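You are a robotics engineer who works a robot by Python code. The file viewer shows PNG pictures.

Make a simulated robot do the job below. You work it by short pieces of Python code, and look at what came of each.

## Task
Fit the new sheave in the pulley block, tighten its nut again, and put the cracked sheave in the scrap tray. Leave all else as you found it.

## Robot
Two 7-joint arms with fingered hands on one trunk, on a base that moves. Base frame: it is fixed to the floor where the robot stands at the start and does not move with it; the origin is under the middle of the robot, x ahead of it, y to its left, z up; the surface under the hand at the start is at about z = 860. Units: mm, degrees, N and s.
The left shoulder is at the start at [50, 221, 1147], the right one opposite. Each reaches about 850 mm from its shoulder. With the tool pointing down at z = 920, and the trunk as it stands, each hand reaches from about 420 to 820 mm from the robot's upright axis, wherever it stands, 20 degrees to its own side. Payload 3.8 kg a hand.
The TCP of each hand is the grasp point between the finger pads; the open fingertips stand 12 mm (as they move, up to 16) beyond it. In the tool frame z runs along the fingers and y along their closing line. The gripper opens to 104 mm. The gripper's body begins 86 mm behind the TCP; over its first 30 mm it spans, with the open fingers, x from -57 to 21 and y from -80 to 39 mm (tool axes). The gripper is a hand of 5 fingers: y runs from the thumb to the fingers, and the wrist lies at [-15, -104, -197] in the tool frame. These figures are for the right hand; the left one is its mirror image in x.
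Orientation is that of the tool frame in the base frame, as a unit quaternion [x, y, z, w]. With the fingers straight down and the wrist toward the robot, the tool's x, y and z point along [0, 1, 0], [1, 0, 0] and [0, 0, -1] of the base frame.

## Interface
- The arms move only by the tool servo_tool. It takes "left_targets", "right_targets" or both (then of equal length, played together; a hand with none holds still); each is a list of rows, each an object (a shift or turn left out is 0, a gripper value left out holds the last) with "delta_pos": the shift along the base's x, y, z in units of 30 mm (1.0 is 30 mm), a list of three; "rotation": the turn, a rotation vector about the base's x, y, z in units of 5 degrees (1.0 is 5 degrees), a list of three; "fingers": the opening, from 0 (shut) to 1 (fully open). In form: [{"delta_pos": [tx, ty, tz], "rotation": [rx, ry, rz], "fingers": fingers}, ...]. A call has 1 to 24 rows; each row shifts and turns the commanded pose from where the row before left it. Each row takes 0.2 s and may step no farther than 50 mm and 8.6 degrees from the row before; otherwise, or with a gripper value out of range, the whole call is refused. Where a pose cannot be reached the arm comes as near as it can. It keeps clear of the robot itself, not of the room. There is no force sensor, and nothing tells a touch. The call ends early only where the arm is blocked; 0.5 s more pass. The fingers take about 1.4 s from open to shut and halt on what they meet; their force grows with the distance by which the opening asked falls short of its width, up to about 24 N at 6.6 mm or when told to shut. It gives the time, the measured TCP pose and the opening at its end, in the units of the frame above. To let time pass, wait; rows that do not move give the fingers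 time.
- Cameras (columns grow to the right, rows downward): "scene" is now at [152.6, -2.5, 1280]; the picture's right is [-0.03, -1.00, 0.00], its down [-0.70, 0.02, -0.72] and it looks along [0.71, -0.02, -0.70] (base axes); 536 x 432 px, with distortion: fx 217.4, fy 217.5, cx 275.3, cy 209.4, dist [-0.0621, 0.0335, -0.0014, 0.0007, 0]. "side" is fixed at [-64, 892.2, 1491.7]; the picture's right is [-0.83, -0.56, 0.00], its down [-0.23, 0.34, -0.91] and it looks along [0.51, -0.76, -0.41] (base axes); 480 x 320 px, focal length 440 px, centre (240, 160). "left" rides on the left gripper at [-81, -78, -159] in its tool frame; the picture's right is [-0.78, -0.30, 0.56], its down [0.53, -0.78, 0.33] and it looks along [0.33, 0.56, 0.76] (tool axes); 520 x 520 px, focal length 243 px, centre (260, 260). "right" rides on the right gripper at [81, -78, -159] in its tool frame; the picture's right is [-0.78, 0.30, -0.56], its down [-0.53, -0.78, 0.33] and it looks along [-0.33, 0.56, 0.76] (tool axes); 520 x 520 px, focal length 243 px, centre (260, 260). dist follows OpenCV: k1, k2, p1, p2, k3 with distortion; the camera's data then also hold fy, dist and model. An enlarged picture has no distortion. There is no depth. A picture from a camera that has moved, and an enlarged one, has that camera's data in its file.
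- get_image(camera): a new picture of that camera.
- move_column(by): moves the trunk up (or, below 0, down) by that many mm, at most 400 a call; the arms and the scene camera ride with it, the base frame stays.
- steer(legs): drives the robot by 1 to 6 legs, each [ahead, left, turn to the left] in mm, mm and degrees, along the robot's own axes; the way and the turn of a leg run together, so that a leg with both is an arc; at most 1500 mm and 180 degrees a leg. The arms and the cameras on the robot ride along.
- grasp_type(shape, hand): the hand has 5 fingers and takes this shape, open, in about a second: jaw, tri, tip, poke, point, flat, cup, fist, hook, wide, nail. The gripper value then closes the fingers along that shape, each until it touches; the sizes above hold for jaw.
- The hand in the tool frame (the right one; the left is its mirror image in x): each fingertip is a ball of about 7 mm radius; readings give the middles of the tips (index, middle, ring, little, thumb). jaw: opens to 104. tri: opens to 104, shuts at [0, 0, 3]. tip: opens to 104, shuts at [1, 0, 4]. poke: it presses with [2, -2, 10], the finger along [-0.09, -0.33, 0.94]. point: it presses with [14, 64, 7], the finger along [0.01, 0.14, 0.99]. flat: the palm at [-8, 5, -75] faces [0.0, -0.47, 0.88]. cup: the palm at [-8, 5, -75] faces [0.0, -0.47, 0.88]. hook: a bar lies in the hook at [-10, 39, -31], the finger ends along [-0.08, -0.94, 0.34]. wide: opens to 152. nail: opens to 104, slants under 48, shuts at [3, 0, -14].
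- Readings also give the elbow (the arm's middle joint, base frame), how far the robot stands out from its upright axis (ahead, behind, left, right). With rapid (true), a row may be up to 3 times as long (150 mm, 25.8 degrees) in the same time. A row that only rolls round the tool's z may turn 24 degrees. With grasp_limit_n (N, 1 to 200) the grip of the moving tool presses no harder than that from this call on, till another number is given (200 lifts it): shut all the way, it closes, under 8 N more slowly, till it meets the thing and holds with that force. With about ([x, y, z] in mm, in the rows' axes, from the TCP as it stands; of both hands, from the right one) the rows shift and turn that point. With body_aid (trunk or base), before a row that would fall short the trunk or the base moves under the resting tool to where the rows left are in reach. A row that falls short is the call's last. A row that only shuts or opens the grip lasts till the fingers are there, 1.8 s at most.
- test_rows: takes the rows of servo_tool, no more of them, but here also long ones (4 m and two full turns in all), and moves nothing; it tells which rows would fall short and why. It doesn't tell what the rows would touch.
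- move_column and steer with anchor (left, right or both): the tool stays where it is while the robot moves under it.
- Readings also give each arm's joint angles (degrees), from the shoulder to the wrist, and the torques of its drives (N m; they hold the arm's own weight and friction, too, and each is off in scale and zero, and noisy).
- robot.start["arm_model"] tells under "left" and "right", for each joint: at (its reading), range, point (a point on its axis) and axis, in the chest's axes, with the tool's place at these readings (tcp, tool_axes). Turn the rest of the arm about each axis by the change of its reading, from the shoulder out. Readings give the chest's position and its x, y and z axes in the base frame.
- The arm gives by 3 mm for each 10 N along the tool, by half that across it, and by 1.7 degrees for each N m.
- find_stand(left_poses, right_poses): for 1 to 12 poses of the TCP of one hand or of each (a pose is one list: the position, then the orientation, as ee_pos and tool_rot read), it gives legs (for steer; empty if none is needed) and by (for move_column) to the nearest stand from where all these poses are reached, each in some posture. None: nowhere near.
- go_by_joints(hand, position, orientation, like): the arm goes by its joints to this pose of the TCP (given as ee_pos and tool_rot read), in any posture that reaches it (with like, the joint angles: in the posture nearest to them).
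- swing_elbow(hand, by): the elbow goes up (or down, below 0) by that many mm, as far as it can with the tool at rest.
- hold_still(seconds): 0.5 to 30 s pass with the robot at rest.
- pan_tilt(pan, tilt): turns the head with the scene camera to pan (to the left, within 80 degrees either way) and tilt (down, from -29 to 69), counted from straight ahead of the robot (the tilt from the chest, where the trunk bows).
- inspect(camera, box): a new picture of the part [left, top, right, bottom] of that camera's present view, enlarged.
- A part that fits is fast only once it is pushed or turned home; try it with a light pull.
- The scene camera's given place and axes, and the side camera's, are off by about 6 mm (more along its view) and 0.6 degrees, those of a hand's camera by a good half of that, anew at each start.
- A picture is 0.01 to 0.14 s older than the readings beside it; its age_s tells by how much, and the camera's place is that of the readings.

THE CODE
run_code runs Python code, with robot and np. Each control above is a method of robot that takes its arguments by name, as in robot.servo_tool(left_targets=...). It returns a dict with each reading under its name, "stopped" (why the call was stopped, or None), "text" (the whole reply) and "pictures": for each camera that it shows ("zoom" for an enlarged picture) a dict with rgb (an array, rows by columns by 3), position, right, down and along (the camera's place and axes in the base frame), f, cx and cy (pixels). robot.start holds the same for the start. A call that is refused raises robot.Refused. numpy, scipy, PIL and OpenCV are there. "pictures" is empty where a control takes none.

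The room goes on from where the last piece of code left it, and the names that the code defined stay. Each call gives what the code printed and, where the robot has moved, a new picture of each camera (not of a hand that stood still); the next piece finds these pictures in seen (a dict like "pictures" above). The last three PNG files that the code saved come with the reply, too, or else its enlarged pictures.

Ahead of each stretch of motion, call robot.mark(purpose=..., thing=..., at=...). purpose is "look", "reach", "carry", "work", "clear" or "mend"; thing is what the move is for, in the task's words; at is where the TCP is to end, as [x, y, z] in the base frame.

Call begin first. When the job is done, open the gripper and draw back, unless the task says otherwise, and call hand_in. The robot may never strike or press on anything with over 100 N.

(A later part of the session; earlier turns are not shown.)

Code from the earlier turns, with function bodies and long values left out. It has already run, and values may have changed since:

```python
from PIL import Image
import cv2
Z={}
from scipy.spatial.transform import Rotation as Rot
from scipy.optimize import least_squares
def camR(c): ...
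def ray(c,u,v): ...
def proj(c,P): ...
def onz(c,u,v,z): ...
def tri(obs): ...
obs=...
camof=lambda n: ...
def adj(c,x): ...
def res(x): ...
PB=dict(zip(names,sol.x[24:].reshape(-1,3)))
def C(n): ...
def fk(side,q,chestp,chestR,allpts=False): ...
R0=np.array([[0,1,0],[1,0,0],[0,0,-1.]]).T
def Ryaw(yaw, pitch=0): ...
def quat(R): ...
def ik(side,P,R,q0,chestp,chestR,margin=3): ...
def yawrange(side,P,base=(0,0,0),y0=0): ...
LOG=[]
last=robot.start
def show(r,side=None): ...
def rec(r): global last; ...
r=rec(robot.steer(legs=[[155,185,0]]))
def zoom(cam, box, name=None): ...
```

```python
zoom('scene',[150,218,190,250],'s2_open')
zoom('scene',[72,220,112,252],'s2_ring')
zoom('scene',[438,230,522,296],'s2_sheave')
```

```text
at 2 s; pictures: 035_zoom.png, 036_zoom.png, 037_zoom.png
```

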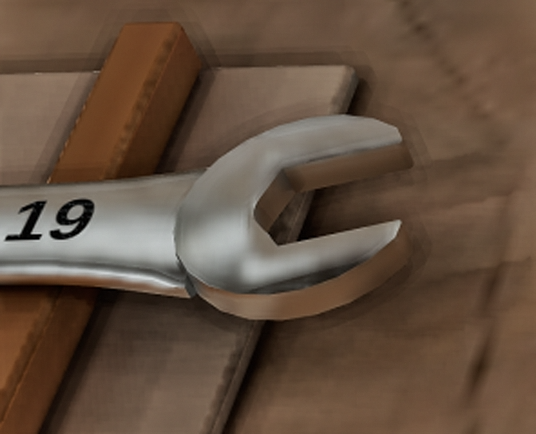

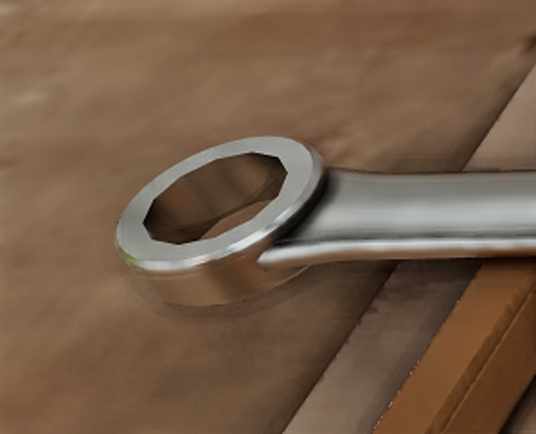

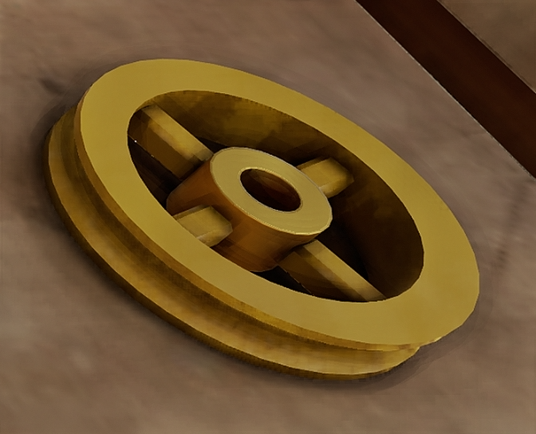

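```python
for n,z in Z.items():
    if 'cam' not in z: z['cam']={'s':'scene','l':'left','d':'side','r':'right'}[n[0]]
def add(k,*o): obs.setdefault(k,[]).extend(o)
add('stud',('s2_bl',439,92),('s2_br',86,93),('l2_bl',450,48))
add('pinL',('s2_bl',212,125),('l2_bl',192,206))
add('pinR',('s2_br',316,113),('r2_br',245,213))
add('bFL',('s2_bl',119,308),('l2_bl',199,398))
add('bFR',('s2_br',414,290),('r2_br',249,447))
add('bBR',('r2_br',435,189))
add('bBL',('l2_bl',62,189),('d_bl',92,143))
add('pBL',('s2_bl',165,74),('l2_bl',97,179))
add('pFL',('s2_bl',143,186),('l2_bl',184,304))
add('pBR',('s2_br',363,60),('r2_br',376,180))
add('pFR',('s2_br',381,172),('r2_br',257,336))
add('crack',('s2_bl',427,269),('s2_br',74,271))
add('ring',('s2_ring',216,198))
add('newhub',('s2_sheave',270,189))
add('tipA',('s2_open',400,138),('l2_sp',376,110),('d_open',303,50))
add('tipB',('s2_open',400,220),('l2_sp',424,167),('d_open',363,64))
add('rootA',('s2_open',285,167),('l2_sp',324,168),('d_open',261,93))
add('rootB',('s2_open',278,245),('l2_sp',366,220),('d_open',320,106))
add('rootM',('s2_open',255,217),('l2_sp',333,206),('d_open',277,109))
add('rackbolt',('s2_sp',315,165),('l2_sp',64,227),('d_rack',150,218))
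CAMS=['scene','left','side','right']
MOUNT={c:np.zeros(6) for c in CAMS}
def adjm(c,m,e=None):
    c=dict(c); Rc=camR(c).T   # columns: camera axes
    p=np.array(c['position'],float)+Rc@m[:3]; Rn=Rc@Rot.from_rotvec(m[3:]).as_matrix()
    if e is not None: p=p+e[:3]; Rn=Rot.from_rotvec(e[3:]).as_matrix()@Rn
    c['position']=p; c['right'],c['down'],c['along']=Rn.T
    return c
def vkey(z): return (z['cam'],)+tuple(np.round(z['position'],1))
VERR={}
groups=[['pinR','pinL'],['bFL','bFR','bBR','bBL'],['pBR','pFR','pFL','pBL'],['tFL','tFR','trFLb','trFRb'],['trFL','trFR','trBR','trBL']]
def BA(verbose=True):
    global PB
    names=[k for k in obs if len({vkey(Z[n]) for n,_,_ in obs[k]})>1]
    views=sorted({vkey(Z[n]) for k in names for n,_,_ in obs[k]})
    P0=np.array([PB[k] if k in PB else tri([(Z[n],u,v) for n,u,v in obs[k]])[0] for k in names])
    nv=len(views); used={}
    for i,k in enumerate(names):
        for n,u,v in obs[k]:
            sg=1.5 if k in('tFL','tFR','ring') or k.startswith('tr') or k.startswith('rail') else (0.6 if k[0]=='p' and k[1] in 'BF' or k[:3] in('tip','roo') else 0.3)
            used.setdefault(n,[]).append((i,u,v,sg))
    used={n:np.array(a) for n,a in used.items()}
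    def res(x):
        m=x[:24].reshape(4,6); e=x[24:24+6*nv].reshape(nv,6); P=x[24+6*nv:].reshape(-1,3); r=[]
        for n,a in used.items():
            z=Z[n]; c=adjm(z,m[CAMS.index(z['cam'])],e[views.index(vkey(z))])
            Q=P[a[:,0].astype(int)]; d=np.linalg.norm(Q-c['position'],axis=1)
            r.append(((np.atleast_2d(proj(c,Q))-a[:,1:3])/c['f']*(d/a[:,3])[:,None]).ravel())
        for g in groups:
            zs=np.array([P[names.index(k),2] for k in g]); r.append((zs-zs.mean())/(1.0 if g[0][0]=='t' else 0.25))
        for j,(sp,sa) in enumerate([(3.5,.35),(2,.2),(3.5,.35),(2,.2)]):
            r.append(m[j,:3]/sp); r.append(np.degrees(m[j,3:])/sa)
        r.append((e[:,:3]/0.5).ravel()); r.append((np.degrees(e[:,3:])/0.07).ravel())
        return np.concatenate(r)
    x0=np.r_[np.concatenate([MOUNT[c] for c in CAMS]),np.concatenate([VERR.get(v,np.zeros(6)) for v in views]),P0.ravel()]
    sol=least_squares(res,x0,x_scale='jac',loss='soft_l1',f_scale=2.0,max_nfev=15)
    for j,c in enumerate(CAMS): MOUNT[c]=sol.x[6*j:6*j+6]
    for j,v in enumerate(views): VERR[v]=sol.x[24+6*j:30+6*j]
    PB=dict(zip(names,sol.x[24+6*nv:].reshape(-1,3)))
    if verbose:
        print('cost',sol.cost,len(sol.fun)-len(sol.x))
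        for c in CAMS: print(c,MOUNT[c][:3],np.degrees(MOUNT[c][3:]))
        for v in views: print(v[0],np.array(v[1:]),VERR[v][:3],np.degrees(VERR[v][3:]))
        cov=np.linalg.inv(sol.jac.T@sol.jac); print('sd stud',np.sqrt(np.diag(cov))[24+6*nv:27+6*nv])
def C(n,cam=None):
    z=Z[n] if isinstance(n,str) else dict(n,cam=cam or n.get('cam'))
    return adjm(z,MOUNT[z['cam']],VERR.get(vkey(z)))
import time;t=time.time();BA();print(time.time()-t)
for k in PB: print(k,PB[k])
```

```text
cost 167.06150017428644 143
scene [ 0.19  0.11 -3.02] [-0.01  0.01  0.16]
left [ 0.17  0.33 -1.26] [-0.06  0.01 -0.1 ]
side [-2.07  0.49  2.77] [-0.03 -0.11 -0.  ]
right [1.14 0.39 3.07] [-0.04  0.13 -0.12]
left [ 337.4  112.6 1249. ] [0.33 1.23 0.47] [ 0.18 -0.04  0.14]
left [ 497.7  301.5 1248. ] [-0.71 -0.69 -0.99] [-0.13  0.12  0.  ]
right [ 370.5 -100.4 1212.6] [ 0.83  0.41 -0.21] [ 0.04 -0.05 -0.03]
right [ 529.6   87.3 1211.7] [-0.74 -0.91 -0.48] [-0.1   0.11  0.  ]
scene [ 152.6   -2.5 1280. ] [-0.14  0.5   0.49] [ 0.09 -0.02  0.03]
scene [ 311.1  185.1 1279.8] [-1.15 -0.43  0.15] [-0.03  0.07 -0.11]
side [ -64.   892.2 1491.7] [ 0.58  0.3  -0.56] [0.05 0.01 0.08]
sd stud [1.68 1.49 1.77]
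6.526700973510742
stud [599.31 204.53 951.91]
pinR [599.28 127.01 938.99]
pinL [598.95 281.62 938.46]
bFL [554.19 312.78 897.76]
bFR [555.15  95.07 898.08]
bBR [643.98  95.72 897.98]
pBR [623.69 107.87 938.19]
pFR [575.03 107.15 937.99]
pFL [574.41 300.38 938.02]
pBL [622.69 301.01 938.08]
tFL [541.22 325.84 866.6 ]
tFR [542.48  82.05 867.06]
crack [545.17 208.26 929.33]
ring [631.31 612.2  893.34]
newhub [ 541.45 -259.43  893.08]
railL_back [690.59 564.59 879.93]
trFL [743.06 336.8  905.6 ]
trFR [773.42 146.15 904.72]
trBR [923.35 171.19 905.03]
trBL [893.42 361.66 905.24]
trFLb [746.09 338.68 866.87]
trFRb [775.36 148.72 866.4 ]
bBL [642.35 313.77 898.47]
tipA [647.51 400.25 892.42]
tipB [628.21 395.15 892.27]
rootA [641.17 419.48 892.28]
rootB [623.13 414.7  892.58]
rootM [631.02 421.58 891.94]
rackbolt [674.18 509.98 872.7 ]
at 2 s; pictures: none, as the robot has not moved
```

```python
STAND0={vkey(dict(robot.start['pictures'][c],cam=c)) for c in('scene','left','right')}
S0=np.zeros(3)
def standerr(z,s0):
    if vkey(z) not in STAND0: return np.zeros(6)
    p=np.array(z['position']); return np.r_[s0[0]-s0[2]*p[1],s0[1]+s0[2]*p[0],0,0,0,s0[2]]
def sig(k): return 1.5 if k in('tFL','tFR','ring') or k.startswith('tr') or k.startswith('rail') else (0.7 if (k[0]=='p' and k[1] in 'BF') or k[:3] in('tip','roo') or k=='crack' else 0.3)
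def BA(verbose=True):
    global PB,S0
    names=[k for k in obs if len({vkey(Z[n]) for n,_,_ in obs[k]})>1]
    views=sorted({vkey(Z[n]) for k in names for n,_,_ in obs[k]})
    P0=np.array([PB[k] if k in PB else tri([(Z[n],u,v) for n,u,v in obs[k]])[0] for k in names])
    nv=len(views); used={}
    for i,k in enumerate(names):
        for n,u,v in obs[k]: used.setdefault(n,[]).append((i,u,v,sig(k)))
    used={n:np.array(a) for n,a in used.items()}
    pre={n:(camR(Z[n]).T,np.array(Z[n]['position'],float),CAMS.index(Z[n]['cam']),views.index(vkey(Z[n])),vkey(Z[n]) in STAND0) for n in used}
    def rv(w): return cv2.Rodrigues(np.array(w,float))[0]
    def res(x):
        m=x[:24].reshape(4,6); e=x[24:24+6*nv].reshape(nv,6); P=x[24+6*nv:-3].reshape(-1,3); s0=x[-3:]; r=[]
        for n,a in used.items():
            z=Z[n]; Rc,p,ci,vi,is0=pre[n]
            ee=e[vi]+(np.r_[s0[0]-s0[2]*p[1],s0[1]+s0[2]*p[0],0,0,0,s0[2]] if is0 else 0)
            pp=p+Rc@m[ci,:3]+ee[:3]; Rn=rv(ee[3:])@Rc@rv(m[ci,3:])
            q=(P[a[:,0].astype(int)]-pp)@Rn; d=q[:,2]
            r.append(((q[:,:2]/q[:,2:]-(a[:,1:3]-[z['cx'],z['cy']])/z['f'])*(d/a[:,3])[:,None]).ravel())
        for g in groups:
            zs=np.array([P[names.index(k),2] for k in g]); r.append((zs-zs.mean())/(1.0 if g[0][0]=='t' else 0.25))
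        for j,(sp,sa) in enumerate([(3.5,.35),(2,.2),(3.5,.35),(2,.2)]):
            r.append(m[j,:3]/sp); r.append(np.degrees(m[j,3:])/sa)
        r.append((e[:,:3]/0.5).ravel()); r.append((np.degrees(e[:,3:])/0.08).ravel()); r.append(s0/[3,3,0.005])
        return np.concatenate(r)
    x0=np.r_[np.concatenate([MOUNT[c] for c in CAMS]),np.concatenate([VERR.get(v,np.zeros(6)) for v in views]),P0.ravel(),S0]
    sol=least_squares(res,x0,x_scale='jac',loss='soft_l1',f_scale=2.0,max_nfev=15)
    for j,c in enumerate(CAMS): MOUNT[c]=sol.x[6*j:6*j+6]
    for j,v in enumerate(views): VERR[v]=sol.x[24+6*j:30+6*j]
    PB=dict(zip(names,sol.x[24+6*nv:-3].reshape(-1,3))); S0=sol.x[-3:]
    if verbose:
        print('cost',sol.cost,len(sol.fun)-len(sol.x),'S0',S0[:2],np.degrees(S0[2]))
        for c in CAMS: print(c,MOUNT[c][:3],np.degrees(MOUNT[c][3:]))
        for v in views: print(v[0],np.array(v[1:]),VERR[v][:3],np.degrees(VERR[v][3:]))
        cov=np.linalg.inv(sol.jac.T@sol.jac); print('sd stud',np.sqrt(np.diag(cov))[24+6*nv:27+6*nv])
        for k in names:
            for n,u,v in obs[k]:
                c=C(n); e=(proj(c,PB[k])-[u,v])/c['f']*np.linalg.norm(PB[k]-c['position'])
                if np.linalg.norm(e)>2.5*sig(k): print('  big',k,n,e)
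def C(n,cam=None):
    z=Z[n] if isinstance(n,str) else dict(n,cam=cam or n.get('cam'))
    return adjm(z,MOUNT[z['cam']],VERR.get(vkey(z),np.zeros(6))+standerr(z,S0))
BA()
for k in PB: print(k,PB[k])
```

```text
cost 30.53282589949108 143 S0 [1.17 2.45] -0.03309366494573699
scene [-0.84  0.87 -7.27] [0.02 0.08 0.34]
left [-1.13  1.05 -0.96] [-0.11 -0.08 -0.14]
side [-3.15  1.74  2.06] [-0.11 -0.31 -0.01]
right [1.06 0.17 2.6 ] [-0.07  0.15 -0.04]
left [ 337.4  112.6 1249. ] [ 0.17  0.39 -0.04] [ 0.06 -0.04  0.01]
left [ 497.7  301.5 1248. ] [-0.23 -0.31  0.1 ] [-0.05  0.04  0.02]
right [ 370.5 -100.4 1212.6] [ 0.09 -0.18  0.04] [-0.04 -0.01 -0.03]
right [ 529.6   87.3 1211.7] [-0.01  0.08 -0.11] [0.01 0.01 0.02]
scene [ 152.6   -2.5 1280. ] [-0.23 -0.12  0.04] [0.01 0.02 0.  ]
scene [ 311.1  185.1 1279.8] [0.14 0.14 0.02] [ 0.   -0.02 -0.02]
side [ -64.   892.2 1491.7] [ 0.06  0.01 -0.05] [ 0.01 -0.    0.01]
sd stud [1.76 1.53 2.07]
stud [601.13 206.78 951.18]
pinR [601.11 129.16 937.98]
pinL [600.61 284.46 937.78]
bFL [555.71 315.91 896.7 ]
bFR [556.75  97.18 896.69]
bBR [646.01  97.68 896.71]
pBR [625.51 109.76 937.45]
pFR [576.69 109.28 937.31]
pFL [575.86 303.28 937.47]
pBL [624.57 303.89 937.47]
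tFL [542.83 329.01 865.64]
tFR [544.1   84.16 865.67]
crack [546.68 210.78 928.22]
ring [632.84 616.17 893.86]
newhub [ 542.47 -261.46  889.92]
railL_back [692.47 567.87 879.75]
trFL [745.65 339.51 904.69]
trFR [776.74 147.86 903.7 ]
trBR [927.49 172.81 903.9 ]
trBL [897.19 363.96 904.37]
trFLb [748.83 341.4  865.81]
trFRb [778.04 150.33 865.09]
bBL [645.15 316.4  896.68]
tipA [650.29 404.38 890.58]
tipB [630.87 399.25 890.46]
rootA [643.78 423.75 890.73]
rootB [625.41 418.92 891.16]
rootM [633.51 425.99 890.43]
rackbolt [676.63 515.06 872.06]
at 2 s; pictures: none, as the robot has not moved
```

```python
def vert(c,P,u,v):
    "height of the pixel's ray on the vertical through P"
    o,d=ray(c,u,v); t=((np.array(P[:2])-o[:2])@d[:2])/(d[:2]@d[:2]); return o+t*d
print('head bottom',vert(C('s2_open'),PB['tipA'],413,163),vert(C('s2_open'),PB['tipB'],409,249))
print('railR back top corners',tri([(C('s2_open'),124,23),(C('l2_sp'),149,114)]),tri([(C('s2_open'),180,24),(C('l2_sp'),180,101)]))
print('rack corner',tri([(C('s2_open'),349,66),(C('l2_sp'),277,63)]))
c=C('s2_sp')
for zz in (880,883):
    print(zz,[onz(c,u,v,zz) for u,v in [(217,139),(235,139),(392,135),(413,135),(28,432),(50,432),(252,432),(277,432)]])
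print('plate thick',vert(C('s2_bl'),PB['pFL'],146,197),vert(C('s2_br'),PB['pFR'],380,181), vert(C('d_br'),PB['pFR'],301,92))
z=zoom('scene',[108,222,158,250],'s2_shank')
z=zoom('side',[0,270,75,320],'d2_rack')
z=zoom('left',[262,300,302,345],'l2_shank')
```

```text
head bottom [650.27 404.42 883.72] [630.46 399.86 882.83]
railR back top corners (array([687.44, 469.7 , 884.73]), [0.8, 0.8]) (array([684.95, 457.77, 886.56]), [0.4, 0.4])
rack corner (array([687.05, 430.98, 871.08]), [0.2, 0.2])
880 [array([691.  , 572.46, 880.  ]), array([690.68, 562.24, 880.  ]), array([691.07, 474.23, 880.  ]), array([690.7 , 462.25, 880.  ]), array([515.98, 570.19, 880.  ]), array([515.68, 560.55, 880.  ]), array([512.9 , 471.99, 880.  ]), array([512.55, 461.03, 880.  ])]
883 [array([688.14, 569.59, 883.  ]), array([687.82, 559.45, 883.  ]), array([688.21, 472.09, 883.  ]), array([687.84, 460.21, 883.  ]), array([514.42, 567.34, 883.  ]), array([514.12, 557.77, 883.  ]), array([511.36, 469.87, 883.  ]), array([511.02, 458.99, 883.  ])]
plate thick [575.73 303.59 931.33] [576.82 109.73 931.08] [577.55 109.98 930.75]
at 2 s; pictures: 038_zoom.png, 039_zoom.png, 040_zoom.png
```

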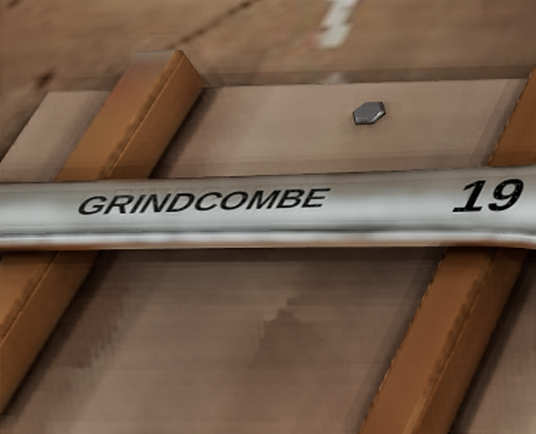

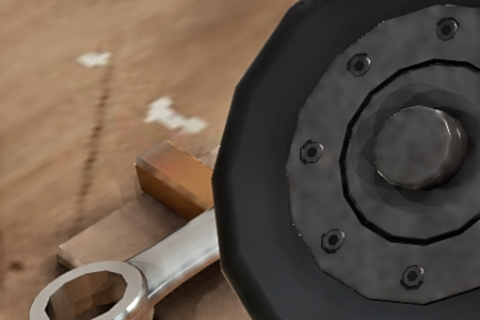

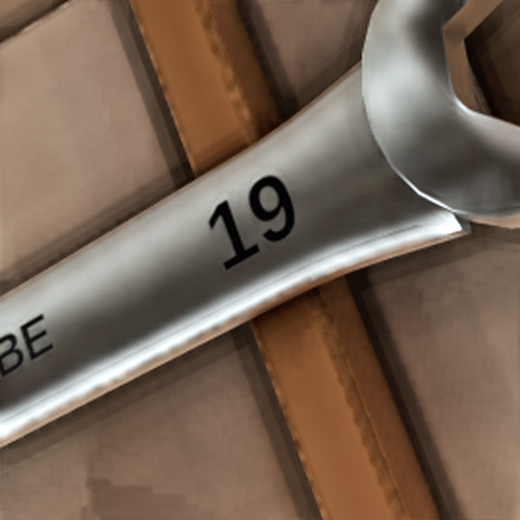

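```python
robot.mark(purpose='reach',thing='spanner',at=[634.5,535,889])
r=rec(robot.grasp_type(shape='tri',hand='left'))
show(r,'left')
c=C('s2_shank')
print([onz(c,u,v,z) for u,v,z in [(150,179,888.5),(150,241,888.5),(150,250,885),(400,170,888.5),(400,236,888.5),(400,246,885)]])
```

```text
time_s 3.2
stopped None
left_ee_pos [574.3, 379.8, 1089.9]
left_width 102.0
left_joint angles [66.3, 50.7, -25.4, 134.2, 63.0, -115.1, 54.2]
left_joint torques [6.73, 2.85, 4.88, -0.64, -0.69, 0.67, -0.18]
left_elbow [387.7, 624.2, 1065.0]
left_fingertips [[-8.1, 57.7, 3.4], [9.1, 59.3, 4.3], [25.6, -8.0, -50.6], [37.4, -8.2, -56.0], [0.2, -59.1, 2.5]]
left yaw,pitch,roll [0.08 0.   0.  ]
[array([642.15, 543.64, 888.5 ]), array([623.93, 534.93, 888.5 ]), array([624.16, 536.78, 885.  ]), array([643.08, 487.13, 888.5 ]), array([623.62, 479.37, 888.5 ]), array([623.55, 480.81, 885.  ])]
at 3 s; pictures: scene, side
```

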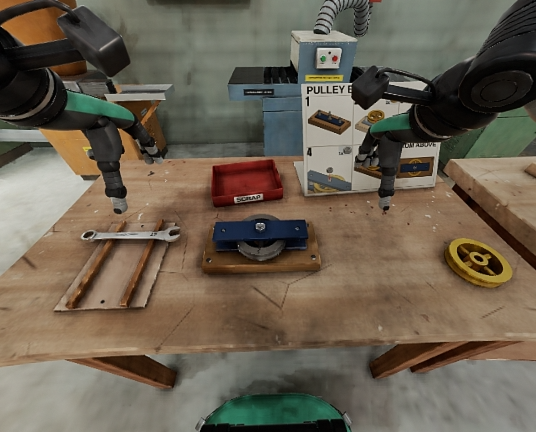

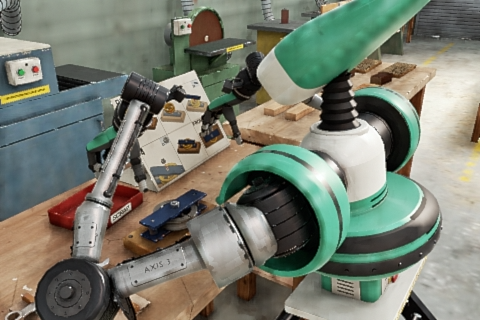

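```python
from scipy.spatial.transform import Slerp
def meas(side,r=None):
    r=r or last
    return np.array(r[side+'_ee_pos'],float),Rot.from_quat(r[side+'_tool_rot']).as_matrix()
CMD={s:[meas(s)[0],R0.copy()] for s in('left','right')}
FING={'left':1.0,'right':1.0}
def path(side,wps,vmax=36.,wmax=7.,smooth=True,n=None,blend=True):
    """wps: list of (pos,R or None,fingers or None); returns list of (pos,R,f) rows"""
    P=[CMD[side][0]];Rs=[CMD[side][1]];F=[FING[side]]
    for w in wps:
        P.append(np.array(w[0],float) if w[0] is not None else P[-1])
        Rs.append(w[1] if len(w)>1 and w[1] is not None else Rs[-1])
        F.append(w[2] if len(w)>2 and w[2] is not None else F[-1])
    P=np.array(P);RR=Rot.from_matrix(np.array(Rs))
    seg=[max(np.linalg.norm(P[i+1]-P[i])/vmax,np.degrees((RR[i+1]*RR[i].inv()).magnitude())/wmax,1e-3) for i in range(len(P)-1)]
    s=np.r_[0,np.cumsum(seg)];T=s[-1]
    if n is None: n=max(1,int(np.ceil(T+(1.5 if smooth and T>1 else 0))))
    w=np.ones(n)
    if smooth and n>=3: w[0]=w[-1]=0.45
    if smooth and n>=6: w[1]=w[-2]=0.8
    u=np.cumsum(w)/w.sum()*T; u[-1]=T
    sl=Slerp(s,RR)
    return [(np.array([np.interp(t,s,P[:,k]) for k in range(3)]),sl(min(t,T)).as_matrix(),float(np.interp(t,s,F))) for t in u]
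def torows(side,ps):
    rows=[];p,R=CMD[side];f=FING[side]
    for q,Q,g in ps:
        row={'delta_pos':list(map(float,(q-p)/30)),'rotation':list(map(float,np.degrees(Rot.from_matrix(Q@R.T).as_rotvec())/5))}
        if abs(g-f)>1e-9: row['fingers']=float(np.clip(g,0,1))
        rows.append(row);p,R,f=q,Q,g
    return rows
def play(left=None,right=None,quiet=False,**kw):
    ps={s:list(p) for s,p in(('left',left),('right',right)) if p}
    n=max(len(p) for p in ps.values())
    for s in ps: ps[s]+=[ps[s][-1]]*(n-len(ps[s]))
    for a in range(0,n,24):
        args={s+'_targets':torows(s,ps[s][a:a+24]) for s in ps}
        r=rec(robot.servo_tool(**args,**kw))
        for s in ps:
            q,Q,g=ps[s][a:a+24][-1]; CMD[s]=[q,Q];FING[s]=g
        if r['stopped']: print('STOPPED',r['stopped']); break
    if not quiet:
        for s in ps: stat(s)
    return r
def ypr(R): return Rot.from_matrix(R@R0.T).as_euler('ZYX',degrees=True)
def stat(s):
    p,R=meas(s); print(s,'t',last['time_s'],'pos',p,'err',p-CMD[s][0],'ypr',ypr(R),'rerr',np.degrees(Rot.from_matrix(R@CMD[s][1].T).as_rotvec()),'w',last[s+'_width'])
    print('   q',last[s+'_joint angles'],'tq',last[s+'_joint torques'],'elb',last[s+'_elbow'])
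    print('   tips',last[s+'_fingertips'])
def test(left=None,right=None):
    ps={s:list(p) for s,p in(('left',left),('right',right)) if p}
    n=max(len(p) for p in ps.values())
    for s in ps: ps[s]+=[ps[s][-1]]*(n-len(ps[s]))
    print(robot.test_rows(**{s+'_targets':torows(s,ps[s][:24]) for s in ps})['text'])
pl=path('left',[([628,522,975],R0,0.5),([633.2,535,925],R0,0.42)])
test(left=pl)
r=play(left=pl)
print(r['text'])
```

```text
every row is in reach
left fingertips at the last pose, as now bent (base frame): [[691.0, 528.0, 922.0], [692.0, 545.0, 921.0], [625.0, 561.0, 975.0], [623.0, 573.0, 981.0], [574.0, 536.0, 923.0]]
left t 5.7 pos [631.7 534.8 924.8] err [-1.5 -0.2 -0.2] ypr [0.   0.08 0.08] rerr [0.08 0.08 0.  ] w 41.4
   q [30.0, 90.3, -26.8, 122.4, 64.7, -55.6, 40.3] tq [5.02, 11.33, 7.31, -0.01, -0.54, 0.85, -0.13] elb [237.0, 698.4, 1144.0]
   tips [[-8.0, 28.1, 4.1], [8.9, 28.3, 4.0], [24.7, -6.9, -55.4], [36.2, -6.9, -62.3], [0.1, -27.0, 3.0]]
time_s: 5.7
left_ee_pos: [631.7, 534.8, 924.8]
left_tool_rot: [0.707, 0.707, 0.0, -0.001]
left_width: 41.4
left_shape: tri
left_fingertips: [[-8.0, 28.1, 4.1], [8.9, 28.3, 4.0], [24.7, -6.9, -55.4], [36.2, -6.9, -62.3], [0.1, -27.0, 3.0]]
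left_joint angles: [30.0, 90.3, -26.8, 122.4, 64.7, -55.6, 40.3]
left_joint torques: [5.02, 11.33, 7.31, -0.01, -0.54, 0.85, -0.13]
left_elbow: [237.0, 698.4, 1144.0]
right_ee_pos: [606.8, 4.8, 1053.4]
right_tool_rot: [0.707, 0.707, 0.0, 0.0]
right_width: 103.5
right_shape: jaw
right_fingertips: [[5.9, 57.6, 3.8], [-11.4, 59.2, 3.8], [-28.2, 58.7, 0.1], [-43.1, 57.3, -19.5], [0.1, -59.0, 1.9]]
right_joint angles: [70.0, 55.4, -39.3, 130.9, 60.2, -103.1, 56.3]
right_joint torques: [14.64, 1.56, 5.03, 0.01, -0.67, 0.43, -0.02]
right_elbow: [377.3, -262.5, 1085.3]
left joints allow a turn about the tool's z of: [200.0, -140.0]
trunk travel left (down, up): [-225.0, 231.0]
robot x, y, heading: [155.1, 188.7, 0.1]
stands out: [539.0, 380.0, 579.0, 527.0]
chest position: [168.0, 185.9, 1152.6]
chest axes: [[0.9901, 0.0002, -0.1401], [-0.0002, 1.0, 0.0], [0.1401, 0.0, 0.9901]]
head pan, tilt: [-1.5, 36.2]
at 6 s; pictures: scene, left, side
```

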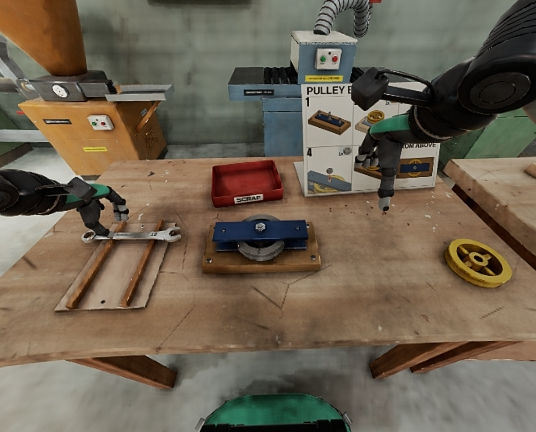

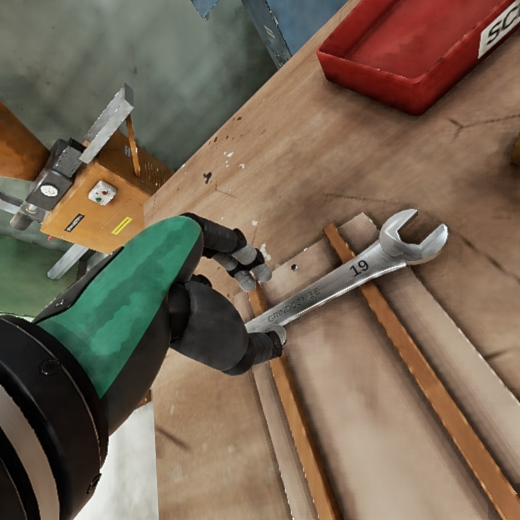

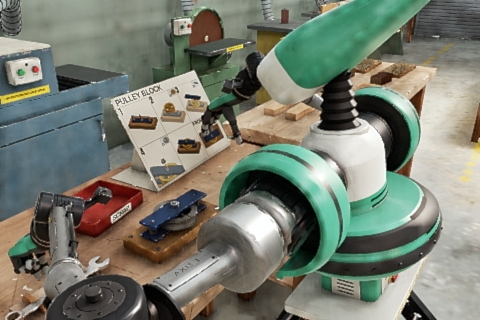

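```python
z=zoom('scene',[198,210,268,280],'s3_bl'); print(z['position'],z['along'],Z['s2_bl']['position'],Z['s2_bl']['along'])
z=zoom('scene',[70,195,150,255],'s3_hand')
z=zoom('left',[365,190,455,280],'l3_open'); print(z['position'])
z=zoom('left',[225,240,335,360],'l3_fing')
for n,k in [('s3_bl','stud'),('s3_bl','bFL'),('s3_bl','pinL'),('l3_open','tipA'),('l3_open','tipB'),('l3_open','rootA'),('l3_open','rootB'),('l3_fing','rackbolt')]: print(n,k,proj(C(n),PB[k]))
def tipsw(s):
    p,R=meas(s); return p+np.array(last[s+'_fingertips'])@R.T
def draw(n,pts,fn,rad=None,lines=()):
    c=C(n); im=np.ascontiguousarray(c['rgb']).copy()
    for P in pts:
        u,v=proj(c,P); d=np.linalg.norm(np.array(P)-c['position'])
        cv2.drawMarker(im,(int(round(u)),int(round(v))),(255,0,0),cv2.MARKER_CROSS,7,1)
        if rad:
            dd=(np.array(P)-c['position'])/d; e1=np.cross(dd,[0,0,1.]);e1/=np.linalg.norm(e1);e2=np.cross(dd,e1)
            a=np.linspace(0,2*np.pi,40); uv=proj(c,np.array(P)+rad*(np.outer(np.cos(a),e1)+np.outer(np.sin(a),e2)))
            cv2.polylines(im,[np.int32(uv*16)],True,(0,255,0),1,cv2.LINE_AA,4)
    for Ls in lines:
        cv2.polylines(im,[np.int32(proj(c,Ls)*16)],False,(255,255,0),1,cv2.LINE_AA,4)
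    Image.fromarray(im).save(fn)
T=tipsw('left')[[0,1,4]]
draw('s3_hand',T,'a.png',7);draw('l3_fing',list(T)+[PB['rackbolt']],'b.png',7);draw('l3_open',[PB[k] for k in('tipA','tipB','rootA','rootB')],'c.png')
```

```text
[ 309.4  183.9 1280.9] [ 0.72 -0.02 -0.7 ] [ 311.1  185.1 1279.8] [ 0.71 -0.02 -0.7 ]
[ 554.   454.5 1081.7]
s3_bl stud [436.1  92.3]
s3_bl bFL [118.15 307.87]
s3_bl pinL [210.01 124.91]
l3_open tipA [300.7  102.89]
l3_open tipB [446.93 183.6 ]
l3_open rootA [186.92 223.3 ]
l3_open rootB [314.37 304.58]
l3_fing rackbolt [320.  108.5]
at 6 s; pictures: a.png, b.png, c.png
```

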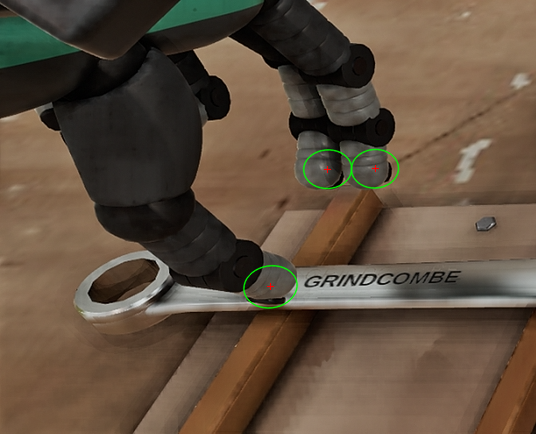

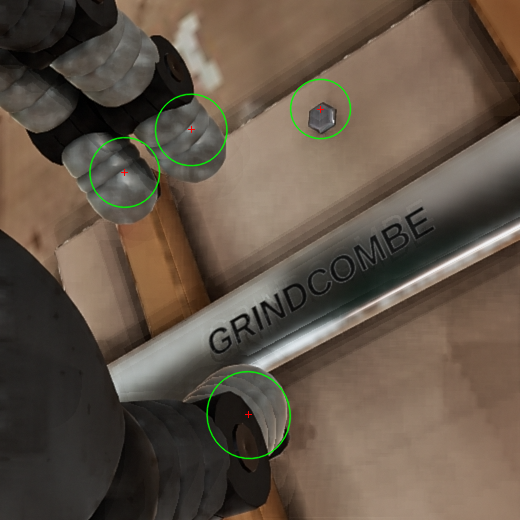

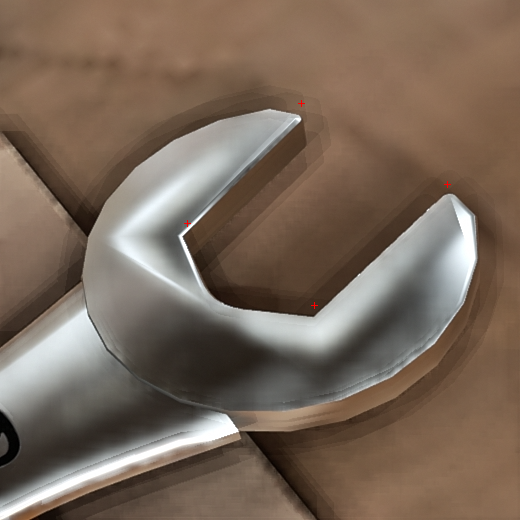

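```python
def gray(im): return cv2.cvtColor(np.ascontiguousarray(im),cv2.COLOR_RGB2GRAY)
def track(n0,u,v,n1,w=16,s=30):
    a=gray(Z[n0]['rgb']);b=gray(Z[n1]['rgb']);u=int(u);v=int(v)
    t=a[v-w:v+w+1,u-w:u+w+1]; y0=max(0,v-w-s);x0=max(0,u-w-s); reg=b[y0:v+w+s+1,x0:u+w+s+1]
    m=cv2.matchTemplate(reg,t,cv2.TM_CCOEFF_NORMED); _,mx,_,(x,y)=cv2.minMaxLoc(m)
    sp=lambda a,b,c:(a-c)/(2*(a-2*b+c))
    return x0+x+w+sp(*m[y,x-1:x+2]),y0+y+w+sp(*m[y-1:y+2,x]),mx
for u,v in[(439,92),(119,308),(212,125)]: print((u,v),track('s2_bl',u,v,'s3_bl'))
for r_ in LOG: print(r_['chest position'],r_['chest axes'][0],r_['robot x, y, heading'],r_['right_ee_pos'],r_['right_elbow'])
for n in ('s2_bl','s3_bl'): print({k:np.array(v).tolist() for k,v in Z[n].items() if k!='rgb'})
```

```text
(439, 92) (np.float32(437.14606), np.float32(93.02046), 0.9436448812484741)
(119, 308) (np.float32(118.625435), np.float32(308.03436), 0.9519833922386169)
(212, 125) (np.float32(211.01776), np.float32(126.06427), 0.9886540174484253)
[169.7, 187.8, 1151.6] [0.9899, 0.0002, -0.1419] [155.4, 189.0, 0.1] [607.5, 4.9, 1053.1] [377.5, -265.2, 1082.8]
[168.3, 186.0, 1152.7] [0.99, 0.0002, -0.141] [155.1, 188.7, 0.1] [606.8, 4.7, 1053.3] [377.5, -265.2, 1082.8]
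[168.0, 185.9, 1152.6] [0.9901, 0.0002, -0.1401] [155.1, 188.7, 0.1] [606.8, 4.8, 1053.4] [377.3, -262.5, 1085.3]
{'position': [311.1, 185.1, 1279.8], 'right': [-0.0265, -0.9996, 0.0046], 'down': [-0.6994, 0.0153, -0.7146], 'along': [0.7142, -0.0221, -0.6995], 'f': 1327.6, 'cx': 529.7, 'cy': -3.7, 'age_s': 0.076, 'cam': 'scene'}
{'position': [309.4, 183.9, 1280.9], 'right': [-0.0265, -0.9996, 0.0038], 'down': [-0.698, 0.0158, -0.7159], 'along': [0.7156, -0.0216, -0.6982], 'f': 1327.6, 'cx': 529.7, 'cy': -3.7, 'age_s': 0.089, 'cam': 'scene'}
at 6 s; pictures: none, as the robot has not moved
```

```python
add('stud',('s3_bl',437.3,93));add('bFL',('s3_bl',118.6,308));add('pinL',('s3_bl',211,126))
add('tipA',('l3_open',302,119));add('tipB',('l3_open',449,195));add('rootA',('l3_open',182,236));add('rootB',('l3_open',315,317));add('rootM',('l3_open',217,303))
add('rackbolt',('l3_fing',321,116),('s3_hand',485,222),('s2_shank',368,111))
BA()
for k in('stud','tipA','tipB','rootA','rootB','rootM','rackbolt','ring','pFL'): print(k,PB[k])
c=C('l3_fing');zs=PB['tipA'][2]-3.5
print([onz(c,u,v,zs) for u,v in [(110,359),(300,250),(515,118),(300,352),(515,228)]])
```

```text
cost 32.964067758074144 165 S0 [0.88 1.76] -0.01746370137888536
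scene [-0.62  0.98 -7.61] [-0.03  0.04  0.29]
left [-1.24  0.62 -0.88] [-0.22 -0.07 -0.16]
side [-2.79  2.26  0.68] [-0.11 -0.32 -0.08]
right [1.07 0.32 2.9 ] [-0.07  0.14 -0.08]
left [ 337.4  112.6 1249. ] [ 0.1   0.43 -0.06] [ 0.06 -0.03  0.01]
left [ 497.7  301.5 1248. ] [-0.41 -0.2  -0.02] [-0.05  0.08  0.04]
left [ 554.   454.5 1081.7] [ 0.25 -0.13  0.15] [-0.01 -0.03 -0.01]
right [ 370.5 -100.4 1212.6] [ 0.12 -0.18  0.05] [-0.04 -0.02 -0.02]
right [ 529.6   87.3 1211.7] [-0.04  0.07 -0.14] [0.01 0.02 0.02]
scene [ 152.6   -2.5 1280. ] [-0.2  -0.17  0.05] [ 0.    0.02 -0.01]
scene [ 309.4  183.9 1280.9] [ 0.05  0.15 -0.02] [ 0.   -0.01  0.01]
scene [ 311.1  185.1 1279.8] [0.06 0.04 0.03] [ 0.   -0.01 -0.01]
side [ -64.   892.2 1491.7] [ 0.04  0.03 -0.05] [0.01 0.   0.02]
sd stud [1.64 1.49 1.82]
stud [601.12 206.8  950.19]
tipA [649.78 404.96 889.51]
tipB [630.42 399.66 889.54]
rootA [643.56 424.5  889.54]
rootB [624.97 419.44 890.15]
rootM [633.16 426.62 889.34]
rackbolt [675.99 515.86 871.03]
ring [632.17 617.05 892.8 ]
pFL [575.64 303.53 936.48]
[array([642.78, 581.17, 886.01]), array([642.35, 528.13, 886.01]), array([643.52, 476.1 , 886.01]), array([622.94, 536.65, 886.01]), array([624.12, 486.41, 886.01])]
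at 6 s; pictures: none, as the robot has not moved
```

```python
CMD['left'][0]=np.array([631.9,534.8,924.8])
SP_GRASP=np.array([632.8,535.5,888.3])
robot.mark(purpose='reach',thing='spanner',at=SP_GRASP.tolist())
pl=path('left',[(SP_GRASP,R0,0.34)],vmax=14)
pl+=[(SP_GRASP,R0,0.0)]
r=play(left=pl)
z=zoom('scene',[75,205,190,262],'s4_hand')
z=zoom('left',[235,265,355,385],'l4_fing')
```

```text
left t 8.2 pos [635.9 536.3 888.2] err [ 3.1  0.8 -0.1] ypr [0.08 0.08 0.08] rerr [0.08 0.08 0.08] w 15.8
   q [27.4, 88.1, -29.3, 120.9, 59.4, -52.4, 41.8] tq [4.51, 11.05, 7.11, 0.41, -0.53, 1.01, -0.13] elb [239.5, 697.7, 1131.2]
   tips [[-8.8, 14.1, 4.2], [8.3, 14.6, 4.3], [24.7, -6.9, -55.4], [36.2, -6.9, -62.3], [-0.3, -16.3, 3.0]]
at 8 s; pictures: scene, left, side, 051_zoom.png, 052_zoom.png
```

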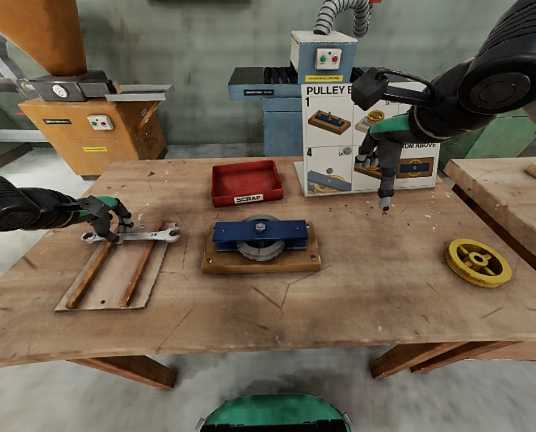

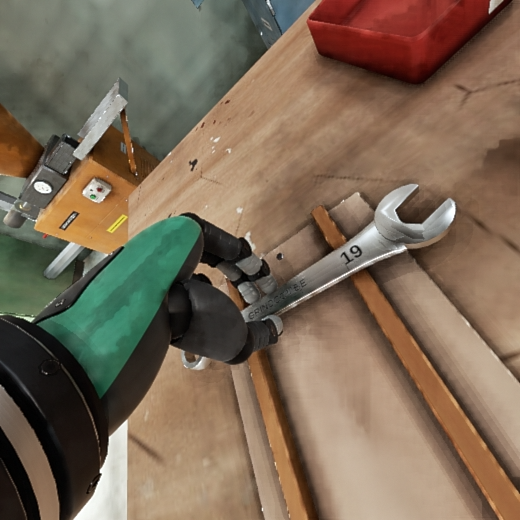

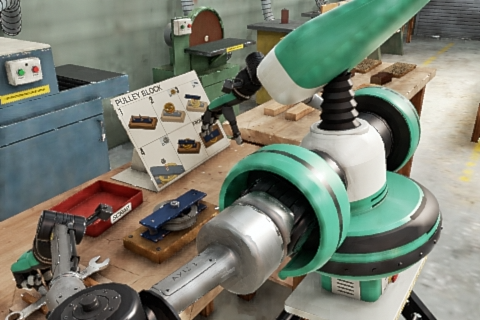

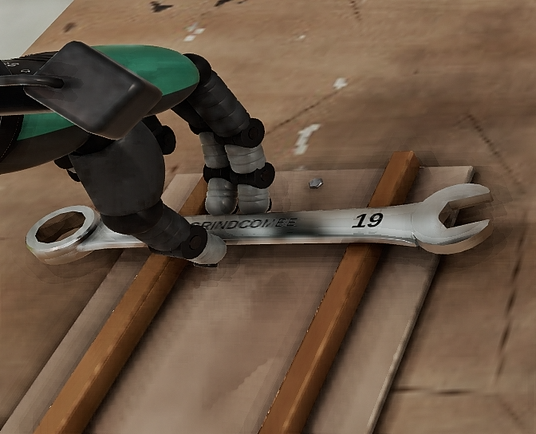

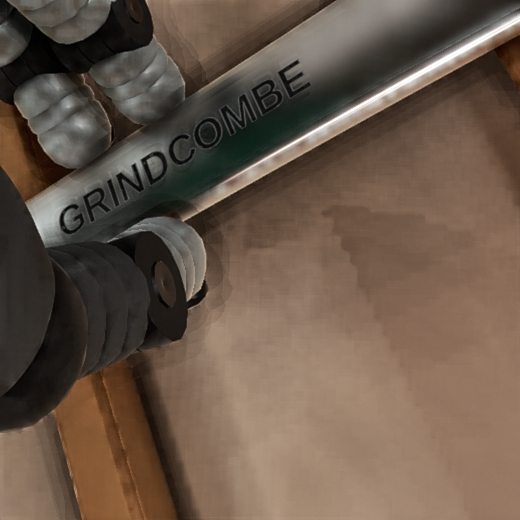

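```python
def u2(a): return np.array([np.cos(np.radians(a)),np.sin(np.radians(a)),0.])
def Rz(a): return Rot.from_euler('z',a,degrees=True).as_matrix()
NUT=np.array([601.1,206.8,941.8])
SP_PLACE=meas('left')[0].copy()
CMD['left'][0]=np.array([634.8,536.0,888.3])
seat_off=np.array([2.5,-119.5,-2.3])   # base axes at yaw 0, first guess
yaw=14.0
pre=NUT+34*u2(120)+[0,0,7]-Rz(yaw)@seat_off
print(pre)
robot.mark(purpose='carry',thing='spanner',at=pre.tolist())
pl=path('left',[([634.8,536,905],R0)],vmax=10,smooth=False)
save=CMD['left'];CMD['left']=list(pl[-1][:2])
pl+=path('left',[([630,520,950],Ryaw(2)),([605,460,968],Ryaw(7)),(pre+[8,25,10],Ryaw(yaw-1)),(pre,Ryaw(yaw))],vmax=30)
CMD['left']=save
r=play(left=pl)
z=zoom('scene',[225,195,295,255],'s5_nut')
z=zoom('left',[365,130,505,270],'l5_nut')
z=zoom('side',[120,170,220,250],'d5_nut')
```

```text
[552.76 351.59 951.1 ]
left t 11.3 pos [553.8 350.8 949.8] err [ 1.04 -0.79 -1.3 ] ypr [13.97  0.3   0.2 ] rerr [ 0.12  0.34 -0.03] w 0.0
   q [49.2, 52.2, -43.0, 143.6, 37.2, -109.9, 75.0] tq [5.36, 3.88, 5.26, 1.73, -0.73, 0.42, -0.18] elb [353.3, 629.1, 1018.1]
   tips [[-7.9, 0.8, 2.2], [9.8, -6.5, -2.5], [24.8, -4.1, -66.2], [37.2, -5.3, -70.4], [0.7, 11.9, -2.4]]
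at 11 s; pictures: scene, left, side, 055_zoom.png, 056_zoom.png, 057_zoom.png
```

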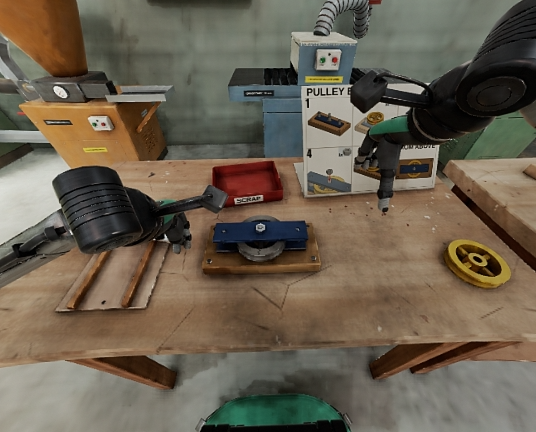

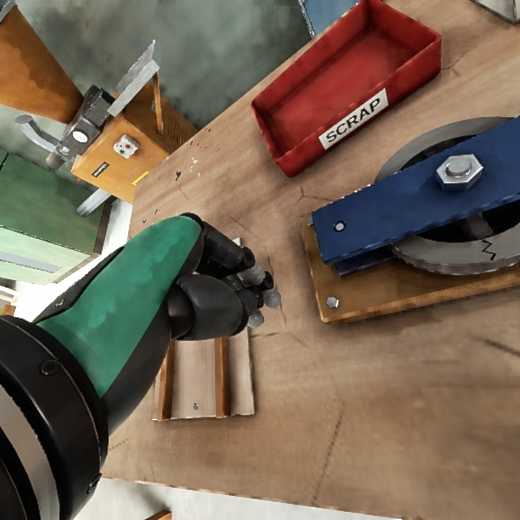

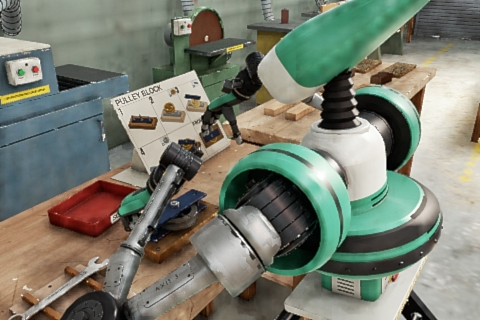

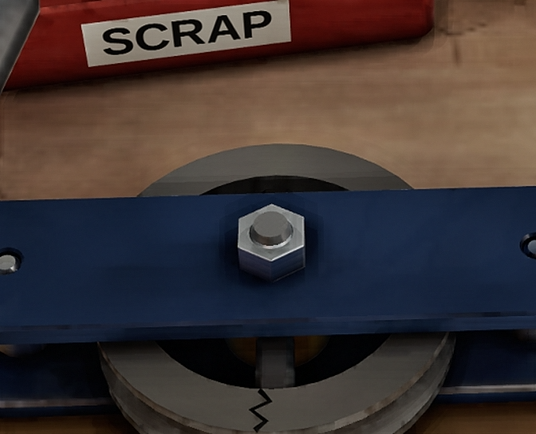

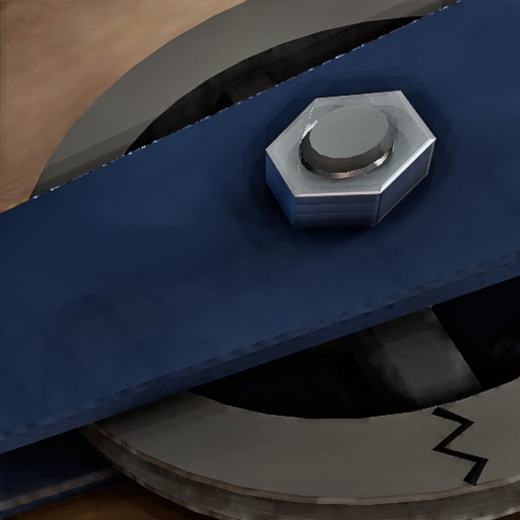

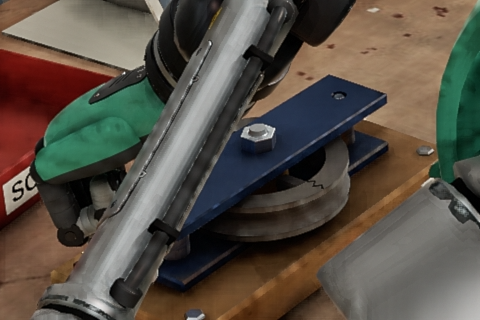

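```python
z=zoom('side',[0,240,160,320],'d5_rack')
z=zoom('side',[62,250,122,290],'d5_open')
z=zoom('side',[0,290,45,320],'d5_ring')
for k in('tipA','tipB','rootA','rootB'): print(k,proj(C('d5_open'),PB[k]))
print(LOG[-1]['text'])
```

```text
tipA [302.12  49.28]
tipB [363.81  63.52]
rootA [259.93  93.19]
rootB [319.63 105.64]
time_s: 11.3
left_ee_pos: [553.8, 350.8, 949.8]
left_tool_rot: [0.616, 0.788, -0.001, -0.003]
left_width: 0.0
left_shape: tri
left_fingertips: [[-7.9, 0.8, 2.2], [9.8, -6.5, -2.5], [24.8, -4.1, -66.2], [37.2, -5.3, -70.4], [0.7, 11.9, -2.4]]
left_joint angles: [49.2, 52.2, -43.0, 143.6, 37.2, -109.9, 75.0]
left_joint torques: [5.36, 3.88, 5.26, 1.73, -0.73, 0.42, -0.18]
left_elbow: [353.3, 629.1, 1018.1]
right_ee_pos: [606.7, 5.0, 1053.4]
right_tool_rot: [0.707, 0.707, 0.0, 0.0]
right_width: 103.5
right_shape: jaw
right_fingertips: [[5.9, 57.6, 3.8], [-11.4, 59.2, 3.8], [-28.2, 58.7, 0.1], [-43.1, 57.3, -19.5], [0.1, -59.0, 1.9]]
right_joint angles: [69.6, 55.5, -39.4, 130.9, 59.9, -102.8, 56.3]
right_joint torques: [14.49, 2.15, 5.05, 0.17, -0.65, 0.43, -0.06]
right_elbow: [381.2, -264.4, 1084.0]
left joints allow a turn about the tool's z of: [0.0, -80.0]
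trunk travel left (down, up): [-225.0, 231.0]
robot x, y, heading: [155.1, 188.7, 0.1]
stands out: [525.0, 380.0, 508.0, 527.0]
chest position: [167.4, 187.3, 1154.5]
chest axes: [[0.9904, 0.0001, -0.138], [-0.0002, 1.0, -0.0002], [0.138, 0.0002, 0.9904]]
head pan, tilt: [-1.5, 36.2]
at 11 s; pictures: 059_zoom.png, 060_zoom.png, 061_zoom.png
```

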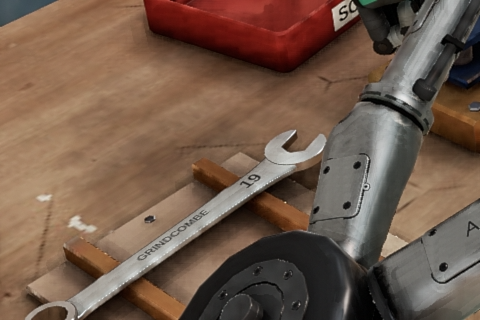

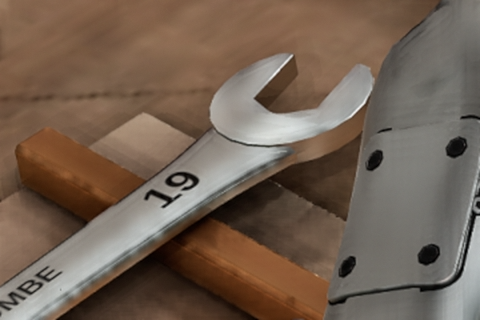

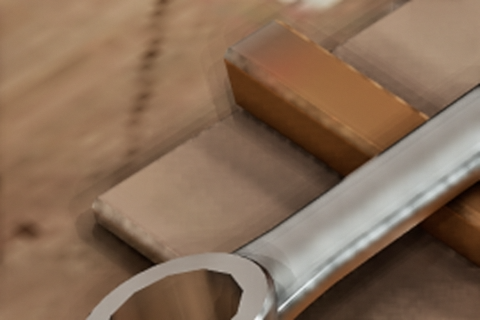

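```python
TP={}
def toolpose_of(z,side):
    "tool pose that belongs to a hand-camera picture's reported pose"
    nom=NOM[side]; Rc=camR(z).T
    R=Rc@nom[1].T; return np.array(z['position'])-R@nom[0],R
NOM={}
for s in('left','right'):
    p,R=meas(s,robot.start); z=robot.start['pictures'][s]
    NOM[s]=(R.T@(z['position']-p),R.T@camR(z).T); print(s,NOM[s])
rg=LOG[-2]; p,R=meas('left',rg); T4=(p+np.array(rg['left_fingertips'])@R.T)[[0,1,4]]; print(T4)
draw('s4_hand',list(T4),'a.png',7); draw('l4_fing',list(T4),'b.png',7)
print('spanner in s4', [onz(C('s4_hand'),u,v,z_) for u,v,z_ in [(489,192,889.5),(489,220,889.5),(63,226,892.8)]], PB['tipA'],PB['tipB'],PB['ring'])
z=zoom('left',[225,255,305,335],'l5_fing')
T=tipsw('left')[[0,1,4]]
draw('l5_fing',T,'c.png',7)
```

```text
left (array([ -82. ,  -79.9, -159.2]), array([[-0.78,  0.54,  0.33],
       [-0.3 , -0.78,  0.56],
       [ 0.56,  0.33,  0.76]]))
right (array([  81. ,  -79.1, -158.4]), array([[-0.78, -0.53, -0.33],
       [ 0.3 , -0.78,  0.55],
       [-0.56,  0.33,  0.76]]))
[[650.01 527.53 883.97]
 [650.48 544.63 883.89]
 [619.6  535.98 885.22]]
spanner in s4 [array([649.2 , 404.88, 889.5 ]), array([629.82, 399.36, 889.5 ]), array([629.7 , 615.96, 892.8 ])] [649.78 404.96 889.51] [630.42 399.66 889.54] [632.17 617.05 892.8 ]
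at 11 s; pictures: a.png, b.png, c.png
```

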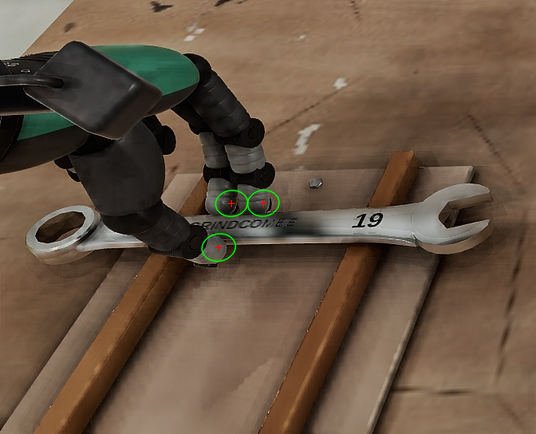

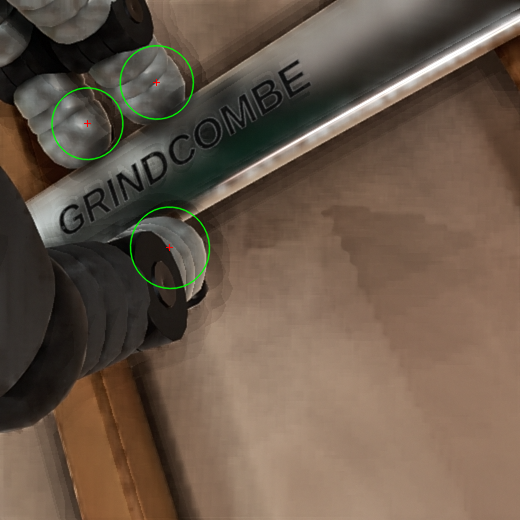

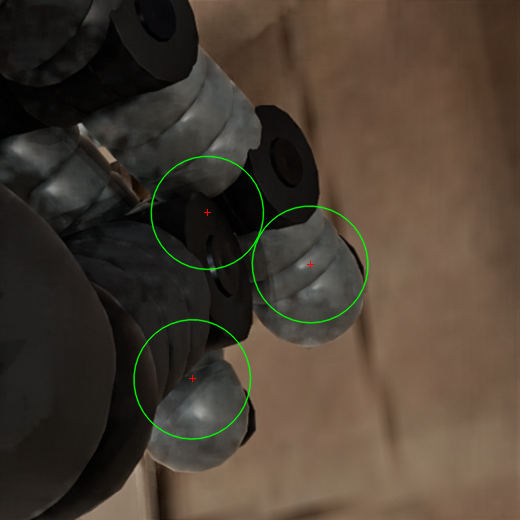

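```python
z=zoom('scene',[158,222,198,258],'s5_fing')
z=zoom('side',[120,200,160,240],'d5_fing')
draw('s5_fing',T,'a.png',7);draw('d5_fing',T,'b.png',7)
print(T)
z=zoom('scene',[350,140,410,220],'s5_rfing')
TR=tipsw('right'); draw('s5_rfing',TR,'c.png',7)
```

```text
[[556.47 343.33 947.57]
 [545.14 358.74 952.37]
 [565.19 354.35 952.14]]
at 11 s; pictures: a.png, b.png, c.png
```

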